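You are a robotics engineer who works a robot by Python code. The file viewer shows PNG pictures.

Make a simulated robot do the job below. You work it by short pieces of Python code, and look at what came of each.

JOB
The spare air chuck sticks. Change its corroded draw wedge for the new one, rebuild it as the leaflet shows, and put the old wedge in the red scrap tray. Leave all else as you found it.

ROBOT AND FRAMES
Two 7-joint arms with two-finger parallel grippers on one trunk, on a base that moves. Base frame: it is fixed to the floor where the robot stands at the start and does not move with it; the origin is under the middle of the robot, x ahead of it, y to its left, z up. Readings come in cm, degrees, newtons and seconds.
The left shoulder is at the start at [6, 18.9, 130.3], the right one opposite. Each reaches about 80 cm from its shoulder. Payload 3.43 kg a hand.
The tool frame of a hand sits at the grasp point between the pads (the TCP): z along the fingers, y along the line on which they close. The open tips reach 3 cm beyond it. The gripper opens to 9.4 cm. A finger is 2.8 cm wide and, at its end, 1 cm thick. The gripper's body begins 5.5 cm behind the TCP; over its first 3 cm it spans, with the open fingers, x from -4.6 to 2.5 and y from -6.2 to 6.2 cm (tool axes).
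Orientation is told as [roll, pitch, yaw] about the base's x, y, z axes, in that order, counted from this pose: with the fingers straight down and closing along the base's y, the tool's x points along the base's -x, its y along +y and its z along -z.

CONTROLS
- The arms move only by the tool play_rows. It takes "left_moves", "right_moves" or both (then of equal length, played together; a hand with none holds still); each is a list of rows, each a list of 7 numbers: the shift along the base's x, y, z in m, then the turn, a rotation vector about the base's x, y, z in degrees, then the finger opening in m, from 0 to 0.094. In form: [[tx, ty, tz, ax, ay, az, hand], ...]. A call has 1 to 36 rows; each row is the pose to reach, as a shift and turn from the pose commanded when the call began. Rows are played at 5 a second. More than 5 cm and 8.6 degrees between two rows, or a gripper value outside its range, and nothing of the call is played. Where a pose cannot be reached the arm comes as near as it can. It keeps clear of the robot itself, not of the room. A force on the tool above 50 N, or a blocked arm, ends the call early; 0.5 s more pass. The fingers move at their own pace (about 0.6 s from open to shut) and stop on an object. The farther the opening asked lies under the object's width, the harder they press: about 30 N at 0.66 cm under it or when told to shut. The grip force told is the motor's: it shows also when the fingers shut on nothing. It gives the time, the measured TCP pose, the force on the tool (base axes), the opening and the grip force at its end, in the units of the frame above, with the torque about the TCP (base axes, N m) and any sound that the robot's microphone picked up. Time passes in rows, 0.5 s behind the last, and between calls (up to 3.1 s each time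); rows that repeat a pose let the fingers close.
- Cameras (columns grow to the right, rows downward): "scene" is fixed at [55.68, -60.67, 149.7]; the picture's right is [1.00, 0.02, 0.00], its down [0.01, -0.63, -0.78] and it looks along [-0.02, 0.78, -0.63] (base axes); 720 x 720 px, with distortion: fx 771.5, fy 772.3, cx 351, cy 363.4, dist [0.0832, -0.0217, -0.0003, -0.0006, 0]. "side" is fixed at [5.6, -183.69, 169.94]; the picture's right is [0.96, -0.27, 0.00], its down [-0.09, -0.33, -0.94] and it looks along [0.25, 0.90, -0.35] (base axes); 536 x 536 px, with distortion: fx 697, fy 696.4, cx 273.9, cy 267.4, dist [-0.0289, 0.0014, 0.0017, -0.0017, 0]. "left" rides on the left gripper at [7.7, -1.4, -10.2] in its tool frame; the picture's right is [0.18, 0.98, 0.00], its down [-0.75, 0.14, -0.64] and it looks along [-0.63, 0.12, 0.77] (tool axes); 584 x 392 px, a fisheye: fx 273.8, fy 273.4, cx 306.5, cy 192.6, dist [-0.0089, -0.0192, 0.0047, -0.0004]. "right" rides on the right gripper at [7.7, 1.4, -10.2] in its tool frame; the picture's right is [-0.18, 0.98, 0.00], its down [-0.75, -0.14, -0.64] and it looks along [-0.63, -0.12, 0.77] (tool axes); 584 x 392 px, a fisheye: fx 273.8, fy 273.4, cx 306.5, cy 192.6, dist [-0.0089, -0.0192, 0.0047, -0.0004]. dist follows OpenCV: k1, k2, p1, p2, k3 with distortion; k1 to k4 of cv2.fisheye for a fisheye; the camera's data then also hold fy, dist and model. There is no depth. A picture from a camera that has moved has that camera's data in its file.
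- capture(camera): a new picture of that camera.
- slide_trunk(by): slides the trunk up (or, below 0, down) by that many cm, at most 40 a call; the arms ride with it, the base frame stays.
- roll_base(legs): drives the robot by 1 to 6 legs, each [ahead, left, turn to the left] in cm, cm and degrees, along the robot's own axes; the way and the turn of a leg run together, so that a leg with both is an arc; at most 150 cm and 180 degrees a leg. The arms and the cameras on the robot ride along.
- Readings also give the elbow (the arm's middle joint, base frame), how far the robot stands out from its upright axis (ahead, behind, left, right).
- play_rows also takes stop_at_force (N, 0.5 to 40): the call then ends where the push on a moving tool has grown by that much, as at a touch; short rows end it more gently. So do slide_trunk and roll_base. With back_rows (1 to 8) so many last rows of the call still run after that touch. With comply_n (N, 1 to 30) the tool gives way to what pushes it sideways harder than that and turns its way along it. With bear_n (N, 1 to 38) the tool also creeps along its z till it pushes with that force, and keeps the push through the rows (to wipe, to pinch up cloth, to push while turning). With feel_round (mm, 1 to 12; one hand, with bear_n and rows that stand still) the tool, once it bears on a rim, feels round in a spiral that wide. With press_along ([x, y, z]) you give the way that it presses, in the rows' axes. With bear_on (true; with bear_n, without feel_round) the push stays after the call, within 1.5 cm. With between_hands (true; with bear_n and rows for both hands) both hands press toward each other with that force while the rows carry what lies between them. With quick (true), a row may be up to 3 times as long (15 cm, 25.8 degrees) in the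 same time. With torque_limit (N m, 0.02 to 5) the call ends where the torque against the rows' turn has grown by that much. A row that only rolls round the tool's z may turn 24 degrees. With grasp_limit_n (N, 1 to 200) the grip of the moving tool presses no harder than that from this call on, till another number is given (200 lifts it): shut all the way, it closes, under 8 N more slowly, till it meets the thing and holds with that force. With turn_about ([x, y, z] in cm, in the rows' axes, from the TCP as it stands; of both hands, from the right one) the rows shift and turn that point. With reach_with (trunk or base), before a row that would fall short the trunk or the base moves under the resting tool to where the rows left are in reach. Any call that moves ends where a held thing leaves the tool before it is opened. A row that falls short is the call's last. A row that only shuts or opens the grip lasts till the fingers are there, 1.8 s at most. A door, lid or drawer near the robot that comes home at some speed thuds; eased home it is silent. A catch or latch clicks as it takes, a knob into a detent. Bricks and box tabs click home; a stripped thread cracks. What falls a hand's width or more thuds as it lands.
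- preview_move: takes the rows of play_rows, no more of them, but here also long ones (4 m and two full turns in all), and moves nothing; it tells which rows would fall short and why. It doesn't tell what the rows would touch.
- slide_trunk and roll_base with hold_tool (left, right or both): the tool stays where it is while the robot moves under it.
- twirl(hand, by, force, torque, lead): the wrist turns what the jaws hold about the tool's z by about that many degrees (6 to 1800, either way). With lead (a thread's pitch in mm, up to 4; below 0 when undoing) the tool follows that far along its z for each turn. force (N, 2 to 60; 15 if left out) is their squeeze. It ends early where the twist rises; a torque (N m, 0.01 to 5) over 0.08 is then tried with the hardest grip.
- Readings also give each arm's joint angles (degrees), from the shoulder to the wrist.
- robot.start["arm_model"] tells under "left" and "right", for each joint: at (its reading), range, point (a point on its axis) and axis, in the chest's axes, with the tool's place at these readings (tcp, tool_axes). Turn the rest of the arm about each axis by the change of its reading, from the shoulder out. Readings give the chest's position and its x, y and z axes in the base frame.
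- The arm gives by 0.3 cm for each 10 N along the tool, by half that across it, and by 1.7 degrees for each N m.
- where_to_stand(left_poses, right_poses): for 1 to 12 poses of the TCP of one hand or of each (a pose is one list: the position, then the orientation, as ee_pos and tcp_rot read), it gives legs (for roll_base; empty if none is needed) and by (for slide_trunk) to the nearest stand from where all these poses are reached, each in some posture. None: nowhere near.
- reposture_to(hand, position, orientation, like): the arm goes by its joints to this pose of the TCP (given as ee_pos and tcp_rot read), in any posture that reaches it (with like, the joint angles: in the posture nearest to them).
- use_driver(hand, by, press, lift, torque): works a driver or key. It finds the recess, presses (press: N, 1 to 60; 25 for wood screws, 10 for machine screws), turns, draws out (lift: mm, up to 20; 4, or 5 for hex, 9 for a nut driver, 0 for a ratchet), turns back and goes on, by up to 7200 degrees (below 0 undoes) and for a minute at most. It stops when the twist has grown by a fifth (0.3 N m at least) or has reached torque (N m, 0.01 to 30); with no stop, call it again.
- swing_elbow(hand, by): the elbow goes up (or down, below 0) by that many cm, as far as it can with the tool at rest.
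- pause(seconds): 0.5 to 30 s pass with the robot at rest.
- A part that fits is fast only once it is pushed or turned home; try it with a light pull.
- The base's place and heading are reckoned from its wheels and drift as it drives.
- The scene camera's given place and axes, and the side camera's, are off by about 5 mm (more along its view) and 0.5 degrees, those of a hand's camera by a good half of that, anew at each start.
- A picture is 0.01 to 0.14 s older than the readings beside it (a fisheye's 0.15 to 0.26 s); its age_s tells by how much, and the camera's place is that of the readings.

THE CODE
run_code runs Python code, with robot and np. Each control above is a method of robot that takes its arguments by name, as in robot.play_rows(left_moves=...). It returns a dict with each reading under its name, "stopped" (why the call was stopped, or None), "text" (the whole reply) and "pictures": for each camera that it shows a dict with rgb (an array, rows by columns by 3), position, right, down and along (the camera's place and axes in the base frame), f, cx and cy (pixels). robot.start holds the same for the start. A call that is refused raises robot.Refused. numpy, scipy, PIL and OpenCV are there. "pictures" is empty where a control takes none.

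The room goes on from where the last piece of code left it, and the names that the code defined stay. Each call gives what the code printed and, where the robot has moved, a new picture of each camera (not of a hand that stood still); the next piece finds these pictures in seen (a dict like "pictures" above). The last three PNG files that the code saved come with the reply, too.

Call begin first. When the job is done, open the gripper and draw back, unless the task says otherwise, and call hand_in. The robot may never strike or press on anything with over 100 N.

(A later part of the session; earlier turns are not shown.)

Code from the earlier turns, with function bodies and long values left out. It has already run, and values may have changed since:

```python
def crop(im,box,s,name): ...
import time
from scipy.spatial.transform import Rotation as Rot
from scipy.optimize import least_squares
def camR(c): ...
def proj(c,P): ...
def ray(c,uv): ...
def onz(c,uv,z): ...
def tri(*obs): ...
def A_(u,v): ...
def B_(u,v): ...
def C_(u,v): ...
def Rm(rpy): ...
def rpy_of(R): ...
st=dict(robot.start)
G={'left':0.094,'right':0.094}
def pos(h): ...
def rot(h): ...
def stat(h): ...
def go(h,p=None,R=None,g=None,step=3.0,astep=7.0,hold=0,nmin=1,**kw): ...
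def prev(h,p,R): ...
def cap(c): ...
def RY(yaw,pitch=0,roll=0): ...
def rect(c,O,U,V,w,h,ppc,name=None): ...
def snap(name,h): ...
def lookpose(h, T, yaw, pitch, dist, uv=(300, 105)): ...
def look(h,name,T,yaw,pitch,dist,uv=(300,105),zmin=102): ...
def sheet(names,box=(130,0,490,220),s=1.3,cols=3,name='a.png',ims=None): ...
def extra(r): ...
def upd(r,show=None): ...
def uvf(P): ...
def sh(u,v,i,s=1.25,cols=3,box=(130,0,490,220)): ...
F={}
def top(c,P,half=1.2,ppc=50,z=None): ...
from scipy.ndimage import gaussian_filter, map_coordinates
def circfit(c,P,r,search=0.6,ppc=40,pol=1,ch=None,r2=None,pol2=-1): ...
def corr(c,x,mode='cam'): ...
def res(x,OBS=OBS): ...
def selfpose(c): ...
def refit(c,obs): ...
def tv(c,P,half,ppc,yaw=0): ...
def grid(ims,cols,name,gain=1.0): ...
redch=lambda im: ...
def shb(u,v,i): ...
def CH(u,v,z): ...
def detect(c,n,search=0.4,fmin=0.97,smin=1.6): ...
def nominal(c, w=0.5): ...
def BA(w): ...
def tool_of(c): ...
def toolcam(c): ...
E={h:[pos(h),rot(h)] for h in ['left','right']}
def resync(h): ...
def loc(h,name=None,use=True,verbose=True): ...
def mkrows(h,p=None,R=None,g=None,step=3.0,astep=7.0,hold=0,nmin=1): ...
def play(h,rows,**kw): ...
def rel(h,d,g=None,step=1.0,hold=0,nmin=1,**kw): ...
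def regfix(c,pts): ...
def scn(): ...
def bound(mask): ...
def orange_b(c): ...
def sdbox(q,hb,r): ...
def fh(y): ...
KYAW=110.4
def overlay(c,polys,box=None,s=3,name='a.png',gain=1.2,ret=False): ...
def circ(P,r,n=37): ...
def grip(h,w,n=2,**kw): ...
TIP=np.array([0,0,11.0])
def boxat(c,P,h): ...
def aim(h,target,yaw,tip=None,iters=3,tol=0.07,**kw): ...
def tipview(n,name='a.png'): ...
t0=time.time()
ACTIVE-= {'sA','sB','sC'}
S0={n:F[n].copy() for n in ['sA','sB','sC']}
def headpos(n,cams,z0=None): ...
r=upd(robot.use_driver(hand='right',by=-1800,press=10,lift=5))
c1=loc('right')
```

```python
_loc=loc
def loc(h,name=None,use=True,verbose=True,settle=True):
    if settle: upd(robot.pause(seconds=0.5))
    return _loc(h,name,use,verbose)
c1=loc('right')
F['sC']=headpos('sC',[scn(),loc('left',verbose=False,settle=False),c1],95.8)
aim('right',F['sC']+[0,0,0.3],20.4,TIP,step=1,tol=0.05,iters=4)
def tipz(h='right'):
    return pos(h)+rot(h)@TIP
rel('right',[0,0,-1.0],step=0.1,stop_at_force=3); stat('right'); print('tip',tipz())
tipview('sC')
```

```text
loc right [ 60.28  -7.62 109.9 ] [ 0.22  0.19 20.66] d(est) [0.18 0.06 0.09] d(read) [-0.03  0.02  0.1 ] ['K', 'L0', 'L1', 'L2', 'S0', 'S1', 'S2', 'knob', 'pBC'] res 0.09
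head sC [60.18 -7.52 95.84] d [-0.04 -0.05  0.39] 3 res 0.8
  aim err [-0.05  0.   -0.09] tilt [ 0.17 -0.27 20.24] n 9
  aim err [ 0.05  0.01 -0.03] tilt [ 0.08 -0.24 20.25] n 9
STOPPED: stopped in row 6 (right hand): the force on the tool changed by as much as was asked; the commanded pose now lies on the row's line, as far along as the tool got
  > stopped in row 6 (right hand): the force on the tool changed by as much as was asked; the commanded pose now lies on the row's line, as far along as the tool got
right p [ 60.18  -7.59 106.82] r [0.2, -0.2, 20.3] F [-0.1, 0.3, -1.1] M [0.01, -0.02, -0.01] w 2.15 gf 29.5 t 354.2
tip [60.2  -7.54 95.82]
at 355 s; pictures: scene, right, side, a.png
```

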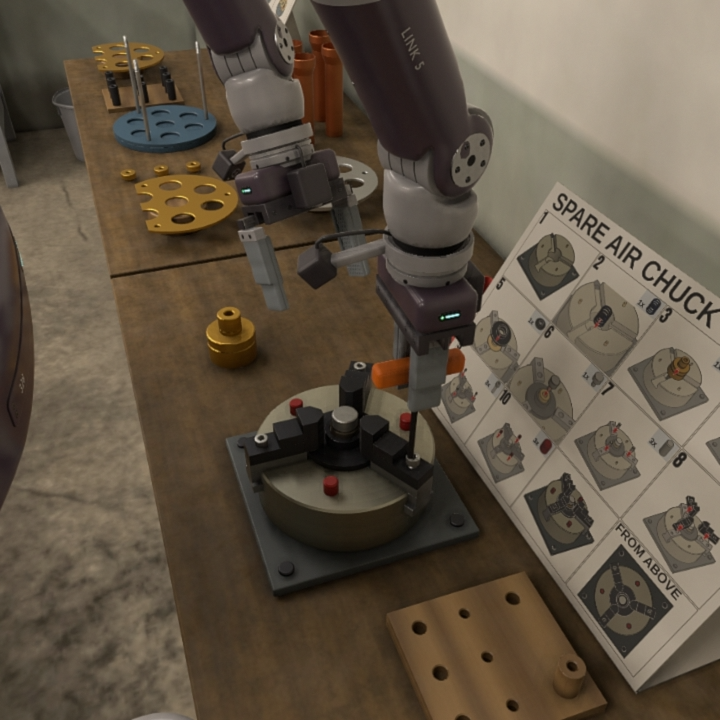

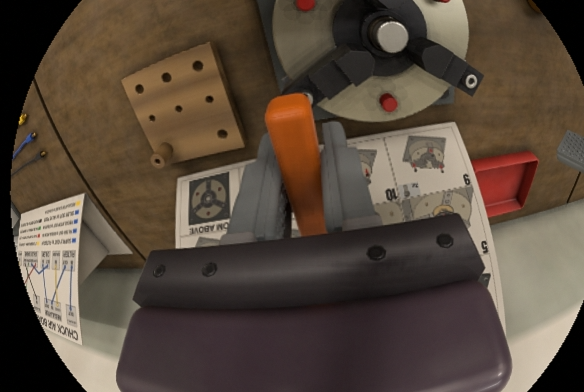

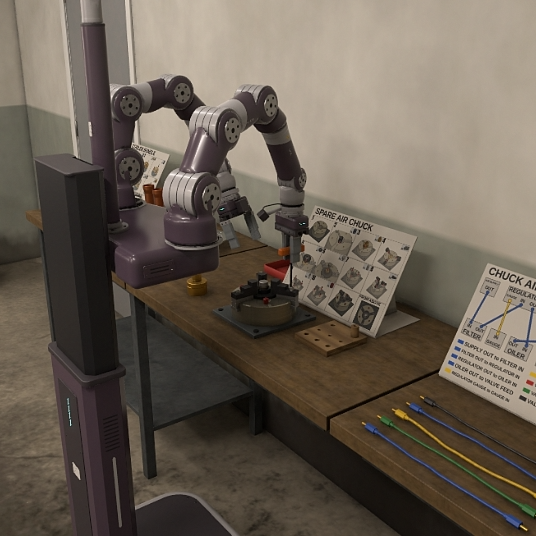

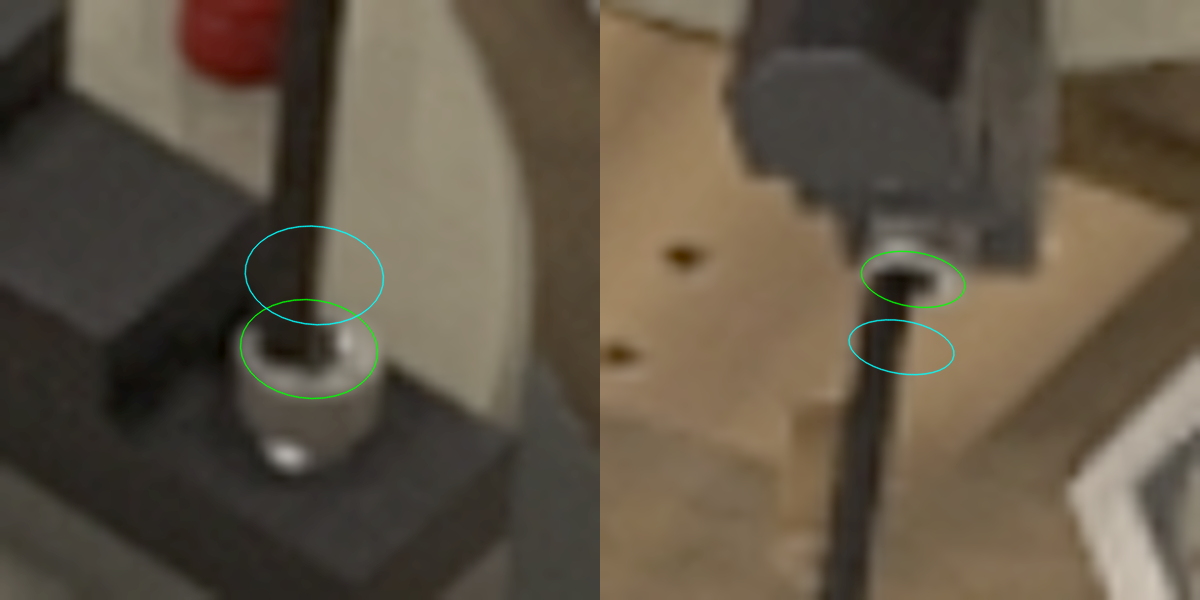

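```python
def shaft_off(c,p,R,tip,span=(0.35,1.3)):
    # lateral offset of the dark shaft from its predicted line, and the direction it is measured in
    g=c['rgb'].astype(float).mean(2); t=p+R@tip; ax=R@(tip/np.linalg.norm(tip))
    v=t-c['position']; n=np.cross(ax,v); n/=np.linalg.norm(n)
    ss=np.linspace(-1.0,1.0,201); prof=[]
    for a_ in np.linspace(*span,10):
        uv=proj(c,t-a_*ax+ss[:,None]*n); prof.append(map_coordinates(g,[uv[:,1],uv[:,0]],order=3))
    pr=np.mean(prof,0); d=np.gradient(gaussian_filter(pr,3)); best=(-1,0)
    for i in range(35,166):
        for hw in range(24,34):
            s=np.sqrt(max(-d[i-hw],0)*max(d[i+hw],0))
            if s>best[0]: best=(s,i,hw)
    off=ss[best[1]]
    # end of the shaft
    aa=np.linspace(-0.8,1.0,181); uv=proj(c,t+off*n+aa[:,None]*ax); q=map_coordinates(g,[uv[:,1],uv[:,0]],order=3)
    end=aa[np.argmax(np.gradient(gaussian_filter(q,4)))]
    cosv=abs(v@ax)/np.linalg.norm(v); end-=0.27*cosv/np.sqrt(1-cosv**2)
    return off,n,best[0],end
TCAL=np.array([61.3,-3.2,109.2])
def tipcal(show=True):
    global TIP
    A=[];b=[];ims=[];ends=[]
    for yaw in [110.4,20.4]:
        go('right',TCAL+([0,0,0]),[0,0,yaw]); c=loc('right',verbose=False); p,R=E['right']
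        for cc in [scn()]:
            off,n,q,end=shaft_off(cc,p,R,TIP); print('  yaw',yaw,'off %.2f q %.2f end %.2f'%(off,q,end),'n',c['n'])
            A.append((n@R)[:2]); b.append(off); ends.append(end)
            ims.append(overlay(cc,[p+R@TIP],boxat(cc,p+R@TIP,25),8,None,1.5,True))
    d=np.linalg.lstsq(np.array(A),np.array(b),rcond=None)[0]; TIP=TIP+[d[0],d[1],0]; print('TIP',TIP)
    if show: grid(ims,2,'b.png')
rel('right',[0,0,2.5],step=1)
TCAL=np.array([59.3,-8.5,111.2]); TCAL=np.array([54.3,-11.5,108.5])
tipcal()
```

```text
yaw 110.4 off 0.09 q 0.40 end 0.17 n 3
  yaw 20.4 off -0.17 q 0.53 end 0.06 n 10
TIP [ 0.19 -0.03 11.  ]
at 363 s; pictures: scene, right, side, b.png
```

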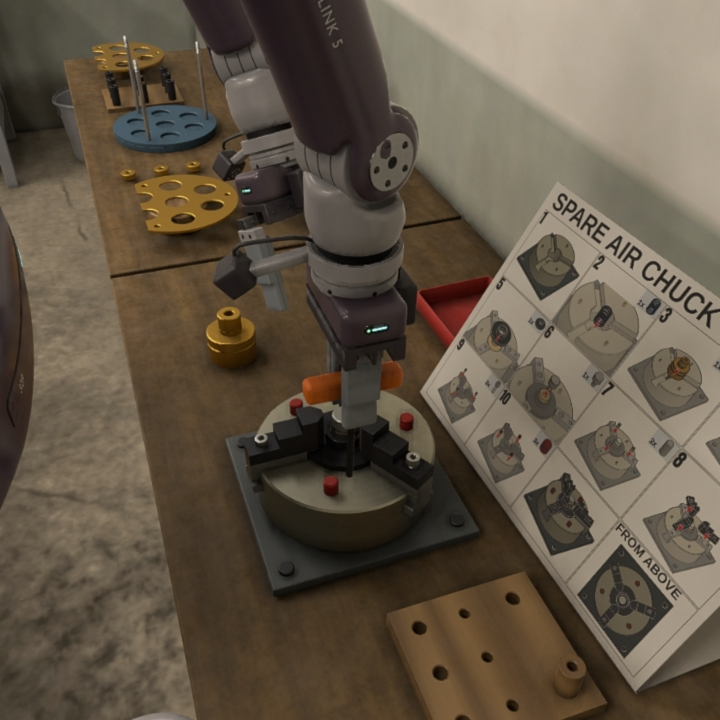

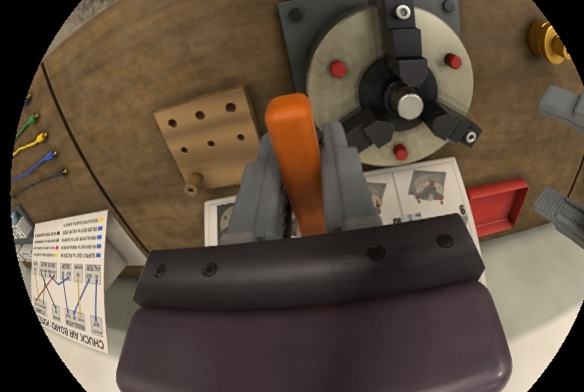

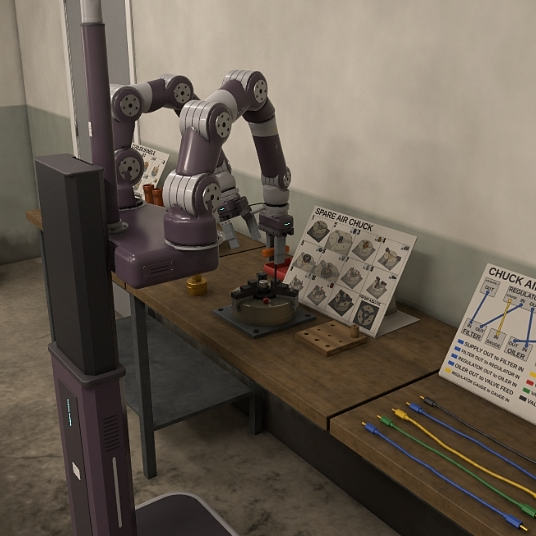

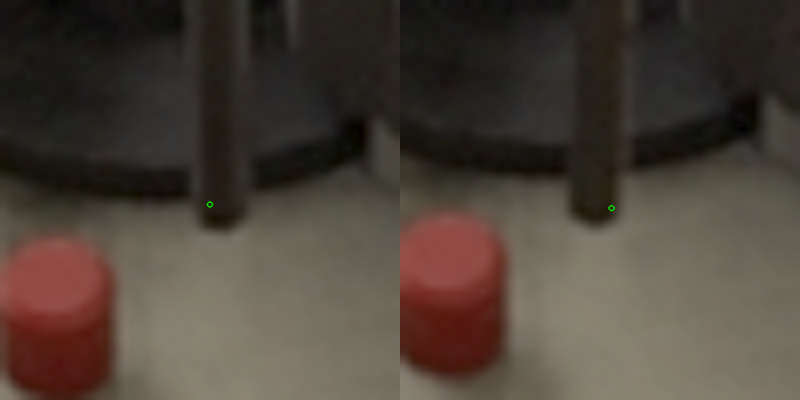

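```python
TCAL=np.array([54.6,-13.5,108.5])
def drive(n,by,yaw=20.4,press=10,**kw):
    go('right',[F[n][0],F[n][1],max(E['right'][0][2],110.5)],[0,0,yaw])
    aim('right',F[n]+[0,0,0.5],yaw,TIP,step=1.5,tol=0.06,iters=4)
    r=upd(robot.use_driver(hand='right',by=by,press=press,lift=5,**kw)); stat('right'); resync('right')
    rel('right',[0,0,3.5],step=1)
    go('right',[F[n][0],F[n][1],110.5],[0,0,yaw]); c1=loc('right',verbose=False)
    return r,c1
r,c1=drive('sC',-1800)
F['sC']=headpos('sC',[scn(),loc('left',verbose=False,settle=False),c1],F['sC'][2]+0.2)
tipview('sC'); tipcal()
```

```text
aim err [ 0.05  0.09 -0.08] tilt [-0.17 -0.01 20.42] n 9
  aim err [-0.04 -0.05 -0.06] tilt [-0.2   0.   20.44] n 9
  > turned: -492.0
right p [ 59.83  -7.5  107.12] r [-0.3, -0.3, 173.8] F [0.1, 0.2, -0.8] M [0.0, 0.02, -0.01] w 2.15 gf 29.9 t 413.8
head sC [60.18 -7.52 96.01] d [-0.04 -0.05  0.56] 3 res 1.2
  yaw 110.4 off -0.02 q 3.73 end -0.02 n 3
  yaw 20.4 off -0.05 q 4.27 end -0.14 n 10
TIP [ 0.23  0.   11.  ]
at 428 s; pictures: scene, right, side, a.png, b.png
```

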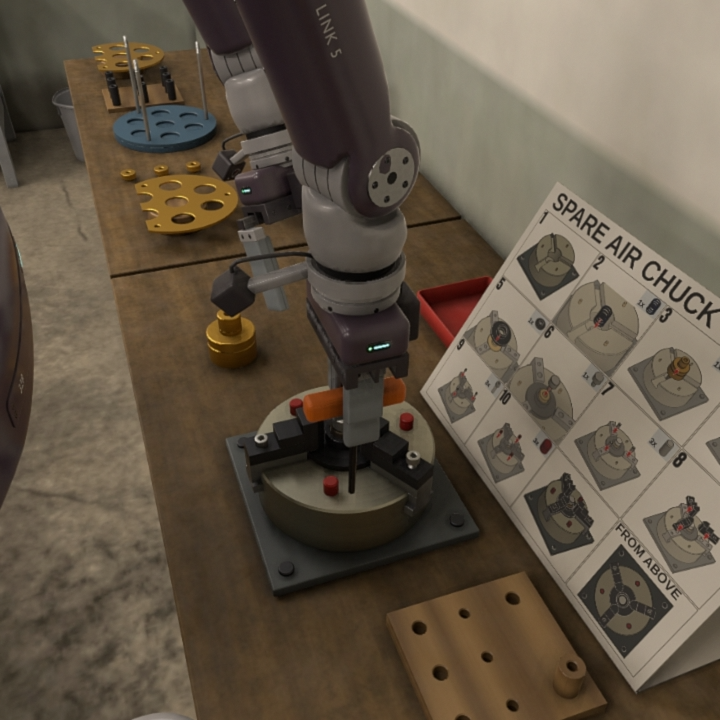

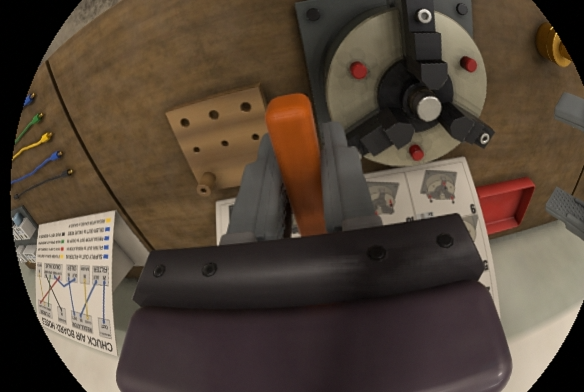

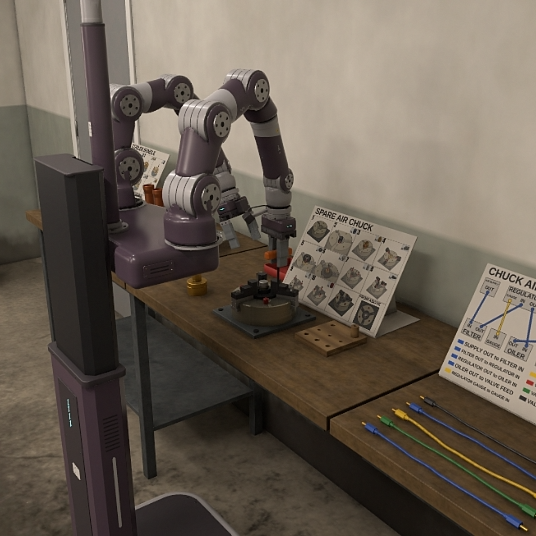

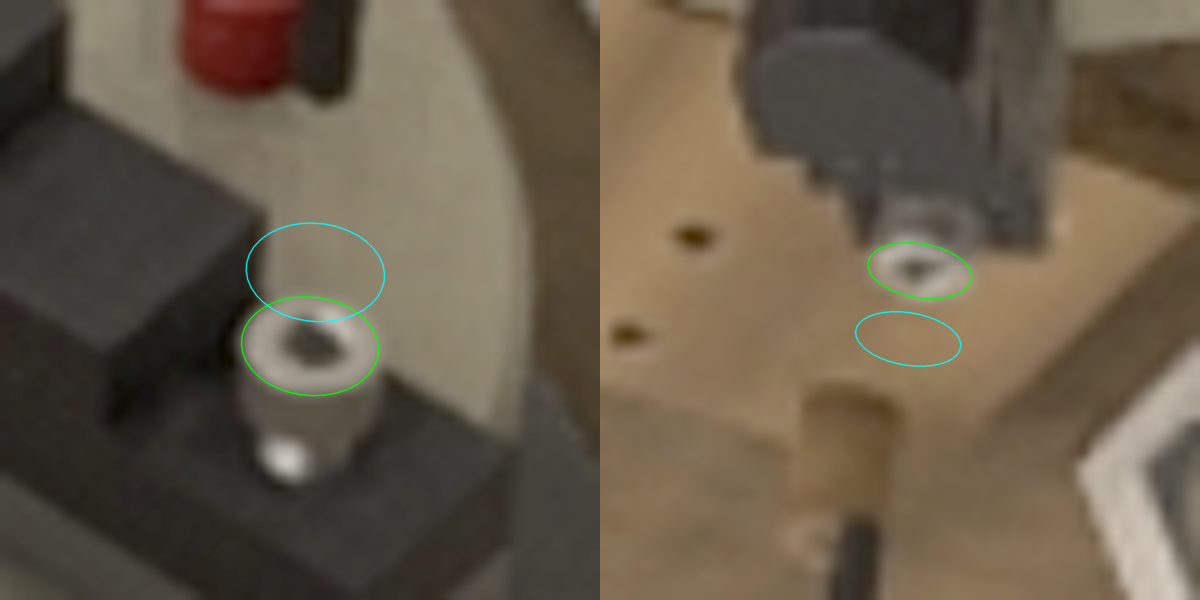

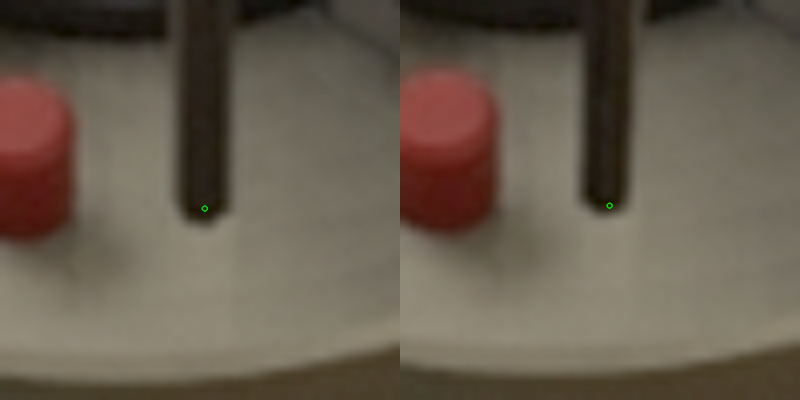

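```python
for k in range(2):
    z0=F['sC'][2]
    r,c1=drive('sC',-1800)
    F['sC']=headpos('sC',[scn(),loc('left',verbose=False,settle=False),c1],F['sC'][2]+0.1)
    tipview('sC'); tipcal(False)
    if abs(r.get('turned',0))>300 and F['sC'][2]-z0<0.06: break
```

```text
aim err [ 0.06 -0.06  0.02] tilt [-0.16  0.03 20.2 ] n 9
  aim err [-0.02 -0.04 -0.  ] tilt [-0.1   0.02 20.2 ] n 9
  > turned: -847.0
right p [ 60.15  -7.56 107.2 ] r [-0.1, -2.0, 168.4] F [-0.4, -0.2, -1.0] M [-0.01, -0.02, -0.01] w 2.15 gf 30.3 t 487.0
head sC [60.17 -7.53 96.08] d [-0.05 -0.06  0.63] 3 res 0.7
  yaw 110.4 off 0.05 q 4.08 end 0.05 n 3
  yaw 20.4 off -0.15 q 4.38 end -0.05 n 10
TIP [ 0.39  0.01 11.  ]
  aim err [ 0.01  0.04 -0.12] tilt [ 0.18  0.26 20.6 ] n 9
  > turned: -797.0
right p [ 60.1   -7.76 107.17] r [-0.2, -3.0, 173.2] F [1.2, -0.1, -0.1] M [-0.03, 0.01, -0.01] w 2.15 gf 29.9 t 562.8
head sC [60.17 -7.54 96.08] d [-0.05 -0.07  0.63] 2 res 0.9
  yaw 110.4 off 0.08 q 3.91 end 0.05 n 3
  yaw 20.4 off -0.19 q 4.38 end -0.01 n 10
TIP [ 0.6  -0.01 11.  ]
at 577 s; pictures: scene, side, a.png
```

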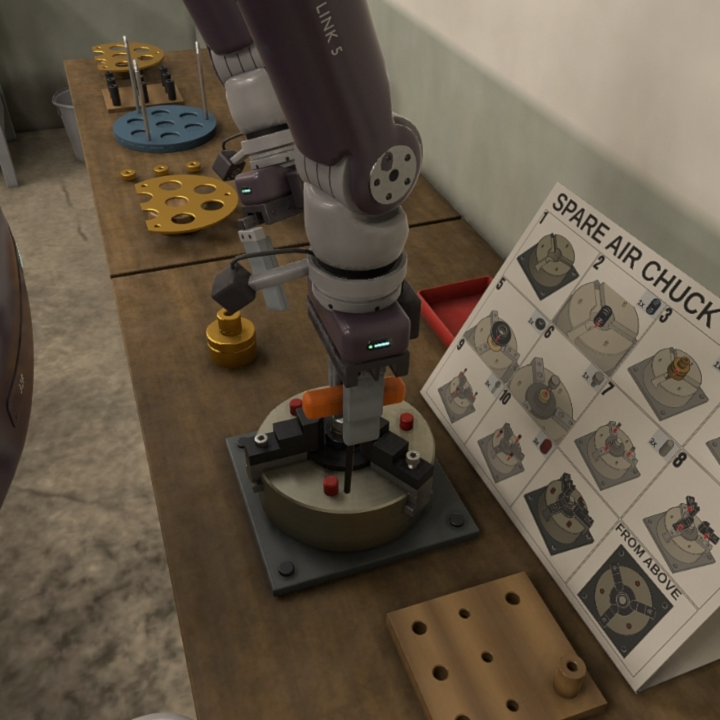

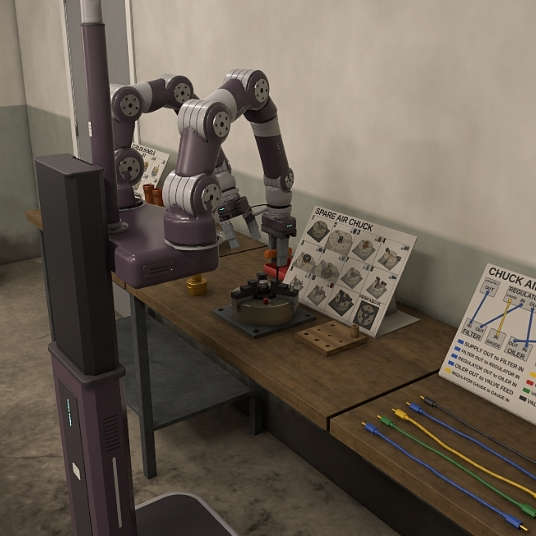

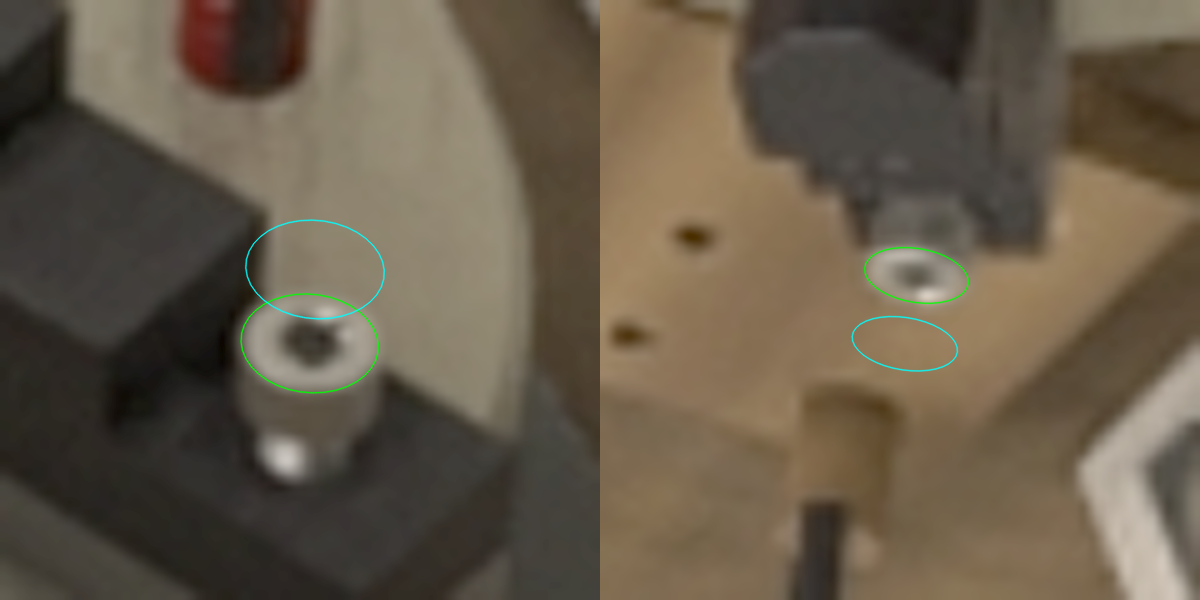

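```python
CC=np.array([53.42,-1.86,92.0])
def pol(ang,r,z,t=0):
    a_=np.radians(ang); return np.array([CC[0]+r*np.cos(a_)-t*np.sin(a_),CC[1]+r*np.sin(a_)+t*np.cos(a_),z])
ANG={'A':200.5,'B':80.5,'C':-39.5}
def straighten(over=0.2):
    yaw=-99.5 if TIP[0]>0 else 80.5
    go('right',pol(-99.5,11.6,108.5),[0,0,yaw]); loc('right')
    go('right',pol(-99.5,11.6,102.0),[0,0,yaw],step=1.5,stop_at_force=6); loc('right')
    for rr in [10.4,10.1,9.9,9.8-over]:
        r=go('right',pol(-99.5,rr,102.0),None,step=0.15,hold=3,stop_at_force=9); print(rr,st['right_mean force'] if 'right_mean force' in r else st['right_force'],st['right_moment'])
        if r['stopped']: break
    go('right',pol(-99.5,11.6,102.0),None,step=0.5)
    rel('right',[0,0,6.5],step=2)
straighten(0.2)
TIP=np.array([0.2,0,11.]); tipcal()
```

```text
loc right [ 51.45 -13.25 108.51] [ -0.11  -0.11 -99.4 ] d(est) [-0.05  0.05  0.01] d(read) [ 0.02  0.11 -0.07] ['K', 'L0', 'L1', 'L2', 'S0', 'S1', 'S2', 'pAC'] res 0.11
loc right [ 51.49 -13.31 102.03] [ -0.06  -0.22 -99.37] d(est) [-0.01 -0.01  0.03] d(read) [-0.12  0.12  0.09] ['K', 'L0', 'L1', 'L2', 'S0', 'S1', 'S2', 'pAC'] res 0.14
10.4 [-0.01, -1.0, -0.47] [-0.08, 0.02, 0.0]
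10.1 [-0.47, -3.02, 0.43] [-0.34, 0.03, -0.02]
9.9 [-0.55, -2.34, -0.32] [-0.27, 0.06, 0.01]
9.600000000000001 [-0.52, -3.54, 0.4] [-0.31, 0.03, 0.02]
  > right hand out of reach, approached as far as the arm can: row 5 (row 5: joint 7 at its end (1 is at the shoulder); short by 0.1 cm and 3.0 degrees)
  (resync [ 2.23 -0.15  0.17] 119.6 )
  yaw 110.4 off -0.05 q 2.83 end 0.62 n 8
  yaw 20.4 off 0.11 q 4.23 end -0.19 n 10
TIP [ 0.06  0.07 11.  ]
at 601 s; pictures: scene, side, b.png
```

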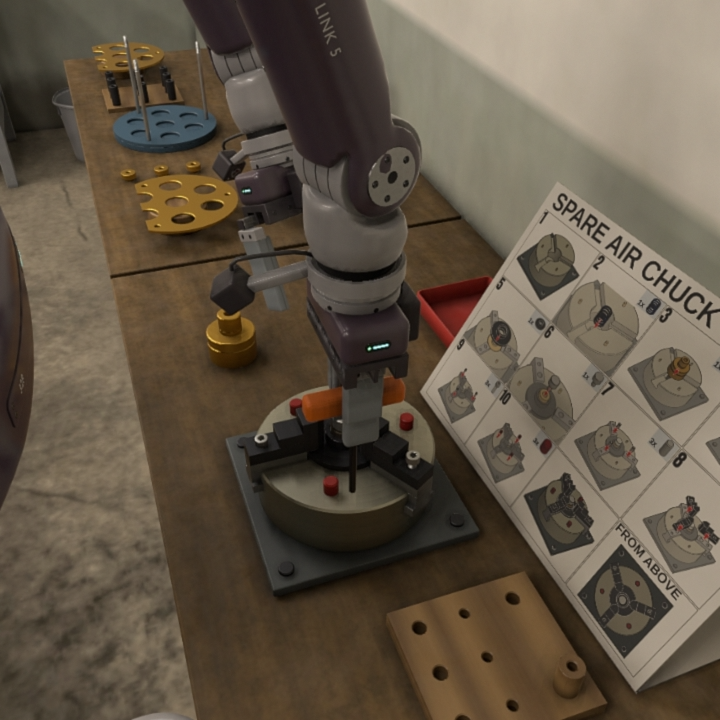

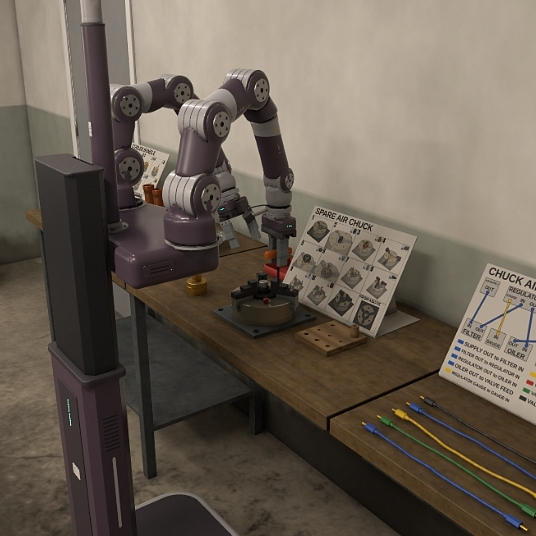

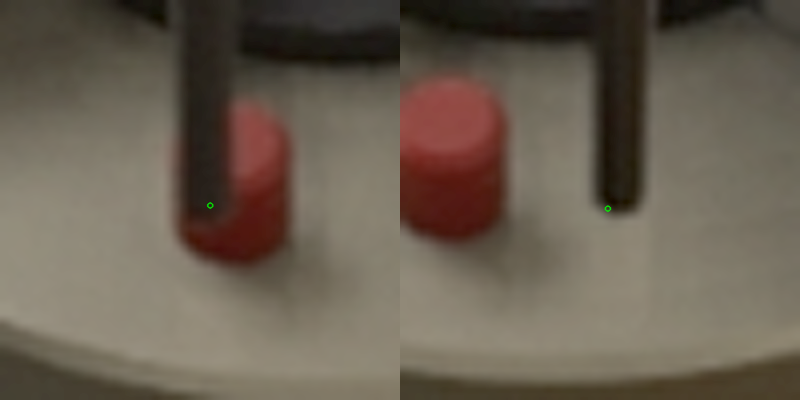

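```python
def yaw_now(h):
    j=st[h+'_joint angles']; y0=21+(j[0]+j[4]+j[6])*(1 if h=='left' else -1)
    y=rpy_of(E[h][1])[2]; return y+360*np.round((y0-y)/360)
def mkrows(h,p=None,R=None,g=None,step=3.0,astep=7.5,hold=0,nmin=1):
    d=np.zeros(3) if p is None else np.array(p,float)-E[h][0]
    e0=rpy_of(E[h][1]); e0[2]=yaw_now(h)
    if R is None: e1=e0
    else:
        R=np.array(R,float)
        if R.shape==(3,): e1=R
        else:
            e1=rpy_of(R); 
            if h=='right' and e1[2]<-140: e1[2]+=360
    n=int(max(nmin,np.ceil(np.linalg.norm(d)/step),np.ceil(np.linalg.norm(e1-e0)/astep)))
    gg=G[h] if g is None else g/100
    rows=[list(d/100*(i/n))+list(Rot.from_matrix(Rm(e0+(e1-e0)*i/n)@E[h][1].T).as_rotvec(degrees=True))+[gg] for i in range(1,n+1)]
    rows+= [rows[-1]]*hold
    return [[float(x) for x in r] for r in rows]
def go(h,p=None,R=None,g=None,step=3.0,astep=7.5,hold=0,nmin=1,**kw):
    rows=mkrows(h,p,R,g,step,astep,hold,nmin)
    big=max(np.linalg.norm(r[3:6]) for r in rows)>150
    if len(rows)>36 or big:
        r=play(h,rows[:18 if big else 30],**kw)
        if r['stopped'] or 'out of reach' in r['text']: return r
        return go(h,p,R,g,step,astep,hold,nmin,**kw)
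    return play(h,rows,**kw)
def aim(h,target,yaw,tip=None,iters=3,tol=0.07,**kw):
    tip=np.zeros(3) if tip is None else np.array(tip)
    R=RY(yaw); target=np.array(target,float)
    go(h,target-R@tip,[0,0,yaw],**kw)
    for i in range(iters):
        c=loc(h,verbose=False); p,Rr=E[h]; e=target-(p+Rr@tip)
        if np.hypot(e[0],e[1])<tol or i==iters-1 or c['n']<2: break
        rel(h,[e[0],e[1],0])
    print('  aim err',e,'tilt',rpy_of(Rr),'n',c['n'],'it',i)
    return c
go('left',[40,20,106],[0,-30,-45]); loc('left'); print(st['left_joint angles'])
tipcal(False)
def undo(n,maxc=3):
    tot=0
    for k in range(maxc):
        z0=F[n][2]
        r,c1=drive(n,-min(1800,max(400,2050-tot))); tot+=abs(r.get('turned',0))
        F[n]=headpos(n,[scn(),loc('left',verbose=False,settle=False),c1],min(S0[n][2]+0.63,F[n][2]+abs(r.get('turned',0))/360*0.125))
        tipview(n); tipcal(False)
        if abs(TIP[0])>0.33: straighten(0.25); TIP[0]=0; tipcal(False)
        if tot>1950 and F[n][2]-S0[n][2]>0.5: break
    print(n,'total',tot)
undo('sA',3)
```

```text
loc left [ 39.84  19.99 106.13] [  0.19 -29.93 -45.18] d(est) [-0.16 -0.01  0.13] d(read) [ 0.06  0.01 -0.04] [] 
[35.6, 7.1, 70.6, 79.8, 49.1, 40.3, -144.9]
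  yaw 110.4 off 0.10 q 2.72 end -0.13 n 2
  yaw 20.4 off -0.01 q 3.40 end -0.03 n 10
TIP [ 0.1  -0.02 11.  ]
  aim err [ 0.01 -0.04  0.09] tilt [ 0.05 -0.27 20.18] n 8 it 0
  > turned: -807.0
right p [ 45.01  -5.21 107.26] r [-0.3, 0.1, -169.8] F [0.2, 0.7, -1.0] M [-0.02, 0.04, -0.01] w 2.15 gf 30.0 t 677.4
head sA [45.2  -4.96 95.78] d [ 0.   -0.01  0.27] 2 res 0.4
  yaw 110.4 off 0.14 q 2.90 end 0.22 n 3
  yaw 20.4 off -0.36 q 3.35 end -0.09 n 10
TIP [ 0.49 -0.03 11.  ]
loc right [ 51.4  -13.24 108.48] [ -0.1   -0.48 -99.63] d(est) [-0.1   0.06 -0.02] d(read) [-0.1  -0.03  0.12] ['K', 'L0', 'L1', 'L2', 'S0', 'S1', 'S2', 'pAC'] res 0.07
loc right [ 51.34 -13.32 101.94] [  0.27   0.05 -99.6 ] d(est) [-0.16 -0.02 -0.06] d(read) [-0.07  0.07  0.05] ['K', 'L0', 'L1', 'L2', 'S0', 'S1', 'S2', 'pAC'] res 0.13
10.4 [0.2, -0.23, -0.15] [0.02, 0.02, -0.01]
10.1 [-0.18, -2.49, -0.05] [-0.24, 0.13, -0.03]
9.9 [-0.42, -3.0, 0.2] [-0.31, 0.02, -0.01]
9.55 [-0.93, -3.45, -0.03] [-0.32, 0.03, 0.02]
  yaw 110.4 off -0.04 q 2.71 end -0.28 n 3
  yaw 20.4 off 0.04 q 3.35 end -0.23 n 10
TIP [-0.05 -0.01 11.  ]
  aim err [ 0.03 -0.01  0.15] tilt [-0.09 -0.25 20.24] n 8 it 0
  > turned: -857.0
right p [ 45.13  -5.17 107.01] r [0.4, -0.1, -174.1] F [0.3, -0.1, -0.4] M [-0.01, -0.01, 0.01] w 2.15 gf 30.3 t 775.0
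head sA [45.18 -4.98 96.08] d [-0.02 -0.03  0.57] 2 res 0.5
  yaw 110.4 off 0.04 q 2.88 end -0.25 n 3
  yaw 20.4 off -0.04 q 3.40 end -0.23 n 10
TIP [-0.   -0.03 11.  ]
  aim err [ 0.05  0.02 -0.05] tilt [ 0.01 -0.1  20.41] n 8 it 0
  > turned: -399.0
right p [ 45.24  -5.06 106.45] r [0.1, 0.0, 108.0] F [0.2, -0.1, -0.6] M [0.0, 0.0, 0.0] w 2.15 gf 30.3 t 827.8
head sA [45.15 -5.01 96.13] d [-0.05 -0.06  0.62] 2 res 0.7
  yaw 110.4 off -0.02 q 2.77 end -0.34 n 3
  yaw 20.4 off -0.03 q 2.98 end -0.32 n 10
TIP [ 0.02 -0.01 11.  ]
sA total 2063.0
at 841 s; pictures: scene, left, side, a.png
```

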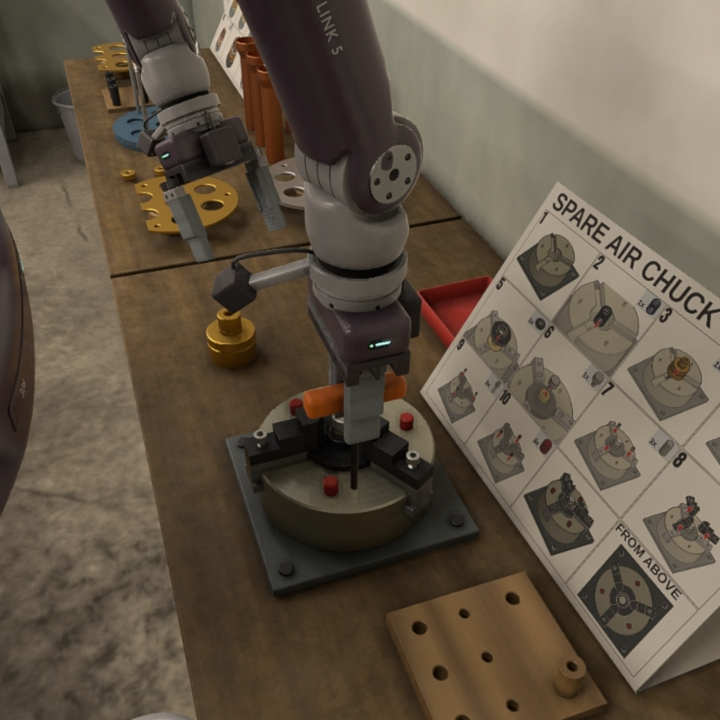

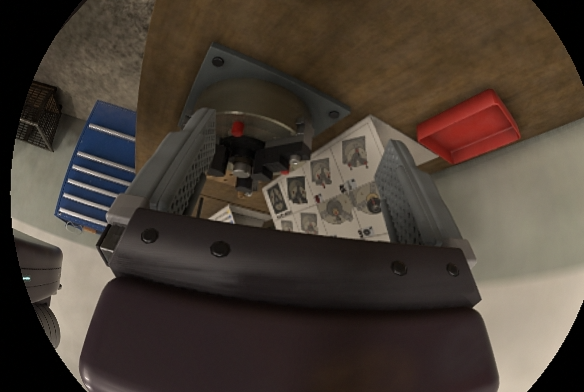

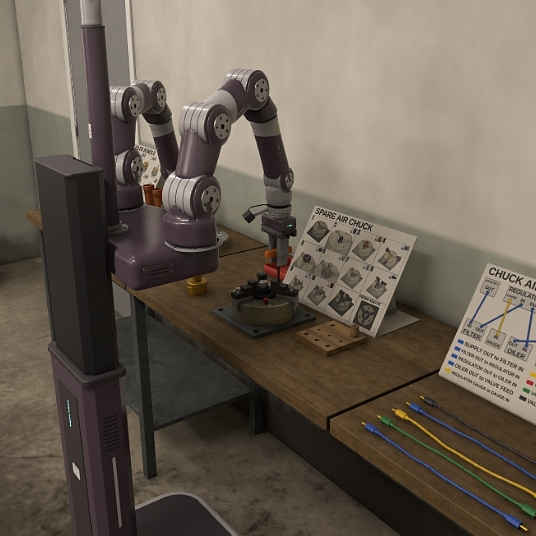

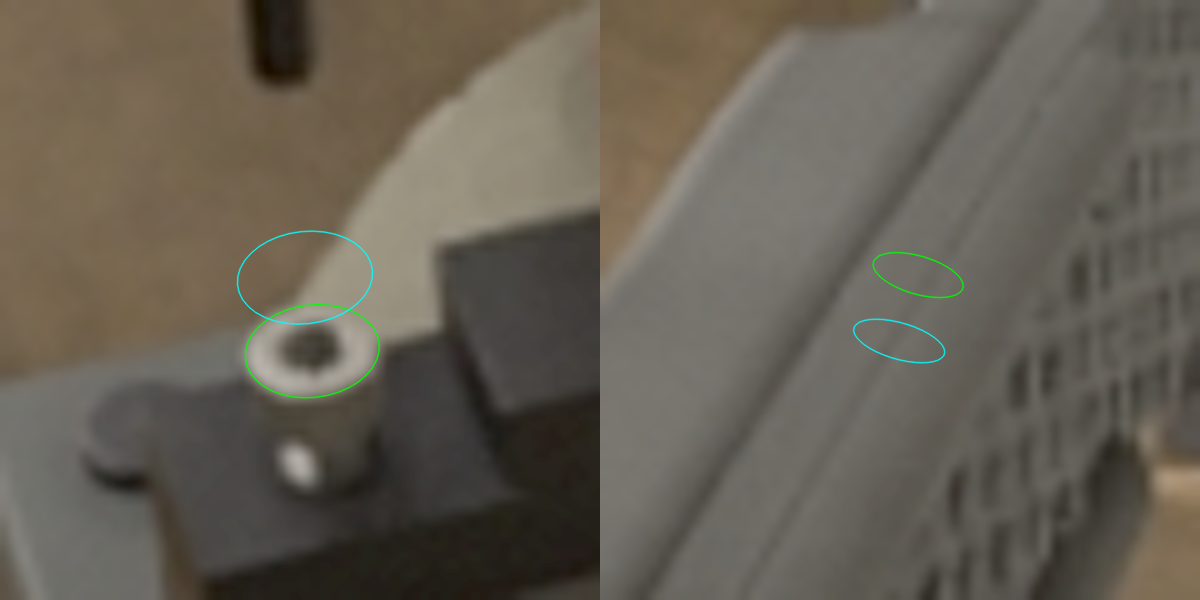

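```python
TIP[2]=10.78
undo('sB',3)
```

```text
aim err [-0.    0.02  0.15] tilt [-0.12 -0.26 20.18] n 11 it 2
  > turned: -877.0
right p [ 54.77   6.64 106.67] r [0.4, -0.1, -175.1] F [0.4, 0.1, -1.1] M [0.01, 0.02, 0.0] w 2.15 gf 30.2 t 910.5
head sB [54.82  6.77 95.77] d [-0.06 -0.04  0.32] 3 res 1.4
  yaw 110.4 off 0.06 q 2.74 end 0.04 n 3
  yaw 20.4 off -0.06 q 3.12 end -0.07 n 10
TIP [ 0.1  -0.04 10.78]
  aim err [0.01 0.02 0.08] tilt [-0.46 -0.22 20.  ] n 11 it 1
  > turned: -807.0
right p [ 54.89   6.7  106.95] r [0.1, -0.3, -177.1] F [-0.2, -0.6, -0.4] M [0.01, 0.02, -0.02] w 2.15 gf 29.8 t 980.4
head sB [54.82  6.78 96.04] d [-0.06 -0.04  0.59] 3 res 0.8
  yaw 110.4 off -0.02 q 2.56 end -0.12 n 2
  yaw 20.4 off 0.01 q 2.91 end -0.11 n 10
TIP [ 0.08 -0.03 10.78]
  aim err [ 0.03 -0.01 -0.08] tilt [-0.31 -0.13 20.47] n 11 it 1
  > turned: -398.0
right p [ 54.77   6.83 106.44] r [-0.1, -0.4, 150.0] F [0.4, 0.6, -1.1] M [0.08, -0.01, 0.01] w 2.15 gf 30.6 t 1042.1
head sB [54.83  6.75 96.09] d [-0.05 -0.07  0.64] 3 res 0.9
  yaw 110.4 off 0.00 q 2.87 end -0.04 n 3
  yaw 20.4 off -0.08 q 2.91 end -0.08 n 10
TIP [ 0.16 -0.   10.78]
sB total 2082.0
at 1055 s; pictures: scene, side, a.png
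```

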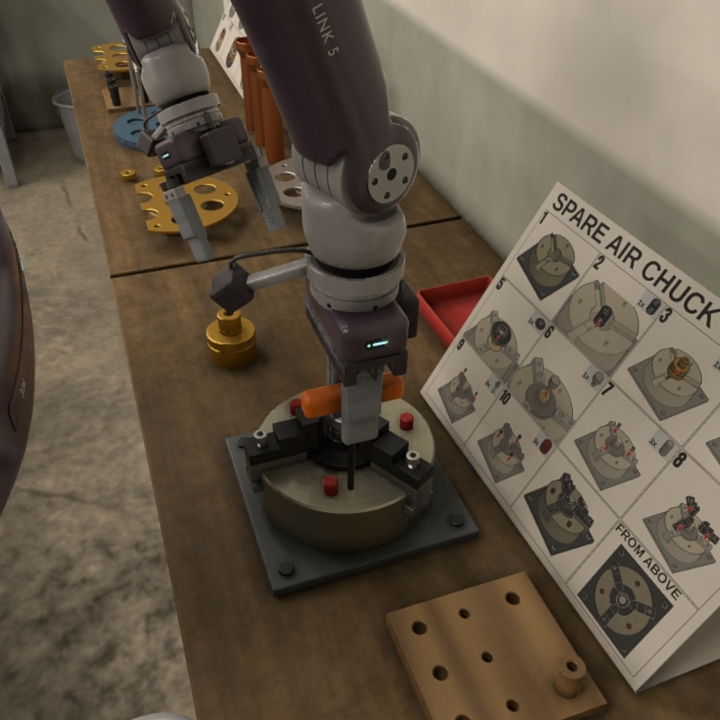

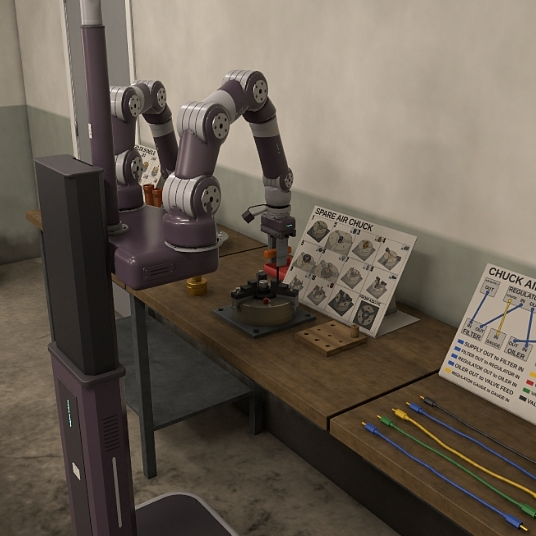

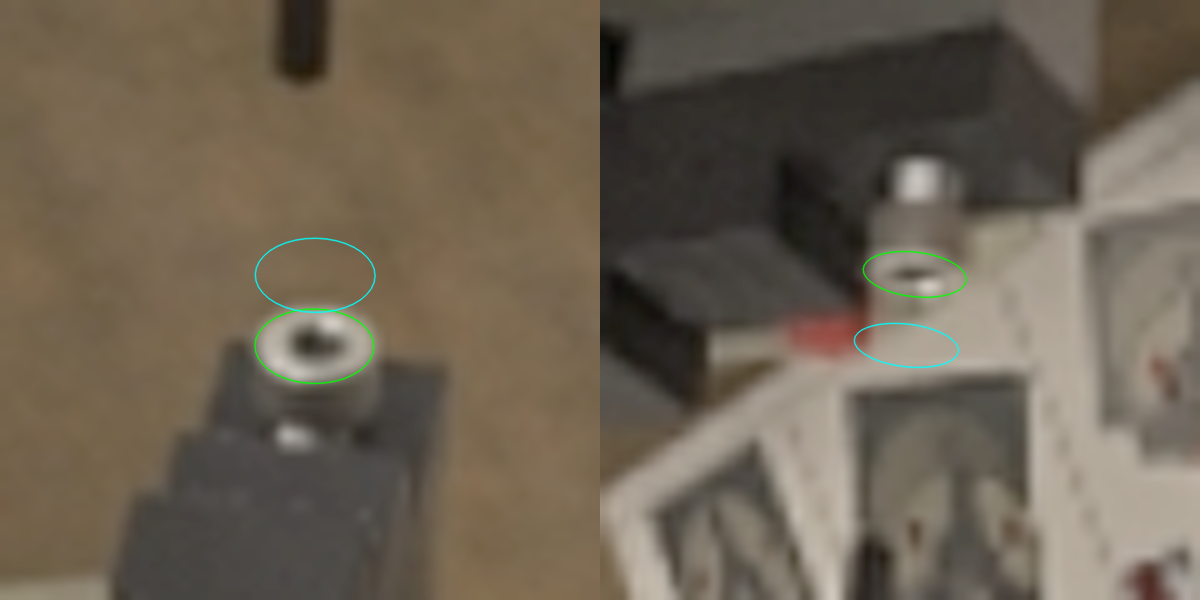

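```python
P=np.array([72.72,-25.05,89.9]); o=[]
cs=[scn()]
for p_,yaw in [([66,-16,108],20.4),([78-3,-19,108],110.4-30)]:
    go('right',p_,[0,0,yaw]); cs.append(loc('right'))
for c in cs:
    Q,s,f=circfit(c,P,0.42,search=0.4,pol=-1); print(Q,s,f)
    if f>0.95: o.append((c,proj(c,Q)[0]))
print(tri(*o))
grid([tv(c,P,2,80) for c in cs],3,'a.png',1.3)
```

```text
loc right [ 66.13 -16.33 107.92] [ 0.09 -0.24 20.26] d(est) [ 0.13 -0.33 -0.08] d(read) [0.06 0.03 0.06] ['L0', 'L1', 'L2', 'S0', 'S1', 'S2', 'pBC'] res 0.10
loc right [ 74.82 -18.83 108.02] [-0.05 -0.03 80.45] d(est) [-0.18  0.17  0.02] d(read) [-0.08  0.   -0.02] ['K', 'L0', 'S0', 'S1', 'pAC', 'pBC'] res 0.14
[ 72.74 -25.15  89.9 ] 2.848183760718303 1.0
[ 72.69 -25.07  89.9 ] 2.739996580840822 1.0
[ 72.73 -25.03  89.9 ] 2.811928819599301 1.0
(array([ 72.75, -25.07,  89.79]), [0.4, 0.3, 0.5])
at 1060 s; pictures: scene, right, side, a.png
```

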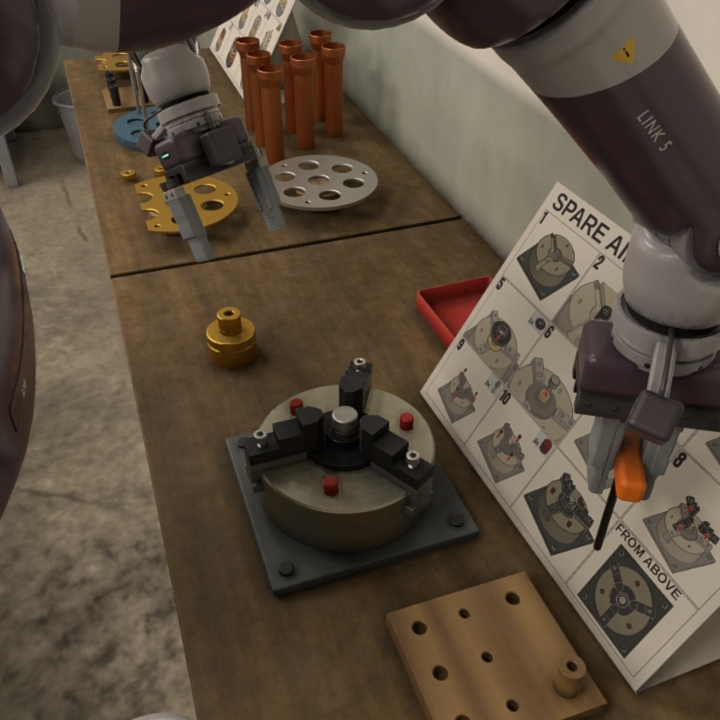

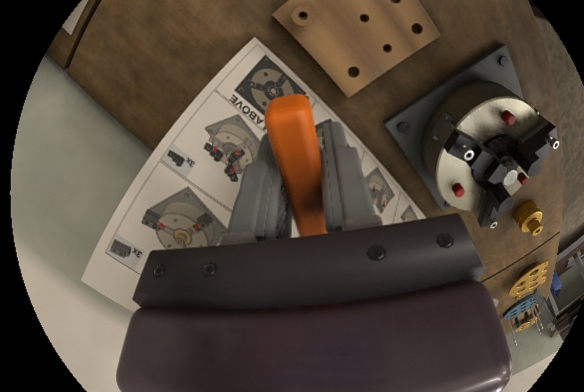

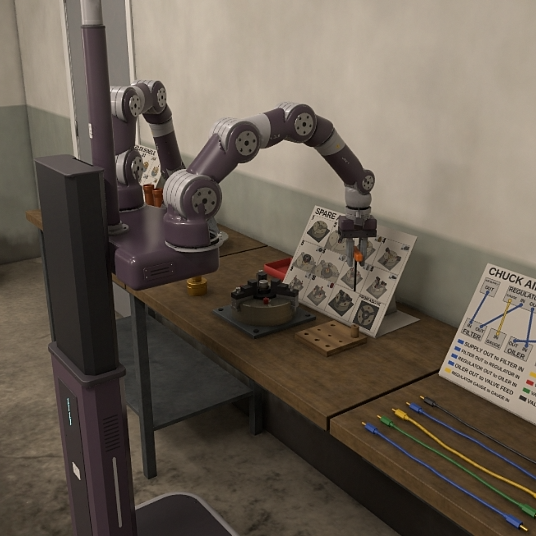

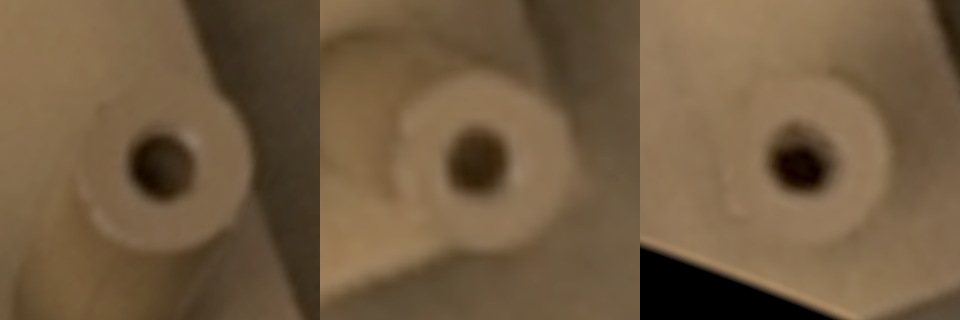

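```python
POST=np.array([72.75,-25.07,89.8])
go('right',[72.7,-25,106],[0,0,KYAW])
aim('right',POST+[0,0,0.6],KYAW,TIP,step=1.5,tol=0.06,iters=4)
c=scn(); p,R=E['right']; print(shaft_off(c,p,R,TIP))
r=rel('right',[0,0,-2.0],step=0.2,stop_at_force=3); stat('right'); print(tipz())
c=scn(); overlay(c,[circ(POST,0.42)],boxat(c,POST,40),8,'a.png',1.4)
```

```text
aim err [ 0.01  0.05 -0.04] tilt [  0.2   -0.11 110.42] n 6 it 1
(np.float64(-0.040000000000000036), array([ 0.9 , -0.44,  0.01]), np.float64(2.7649485696927005), np.float64(-0.6589661516781444))
right p [ 72.93 -24.99  99.24] r [0.1, -0.1, 110.4] F [0.5, -0.3, 0.1] M [0.0, -0.03, 0.0] w 2.15 gf 30.6 t 1066.3
[ 72.96 -25.13  88.46]
at 1066 s; pictures: scene, right, side, a.png
```

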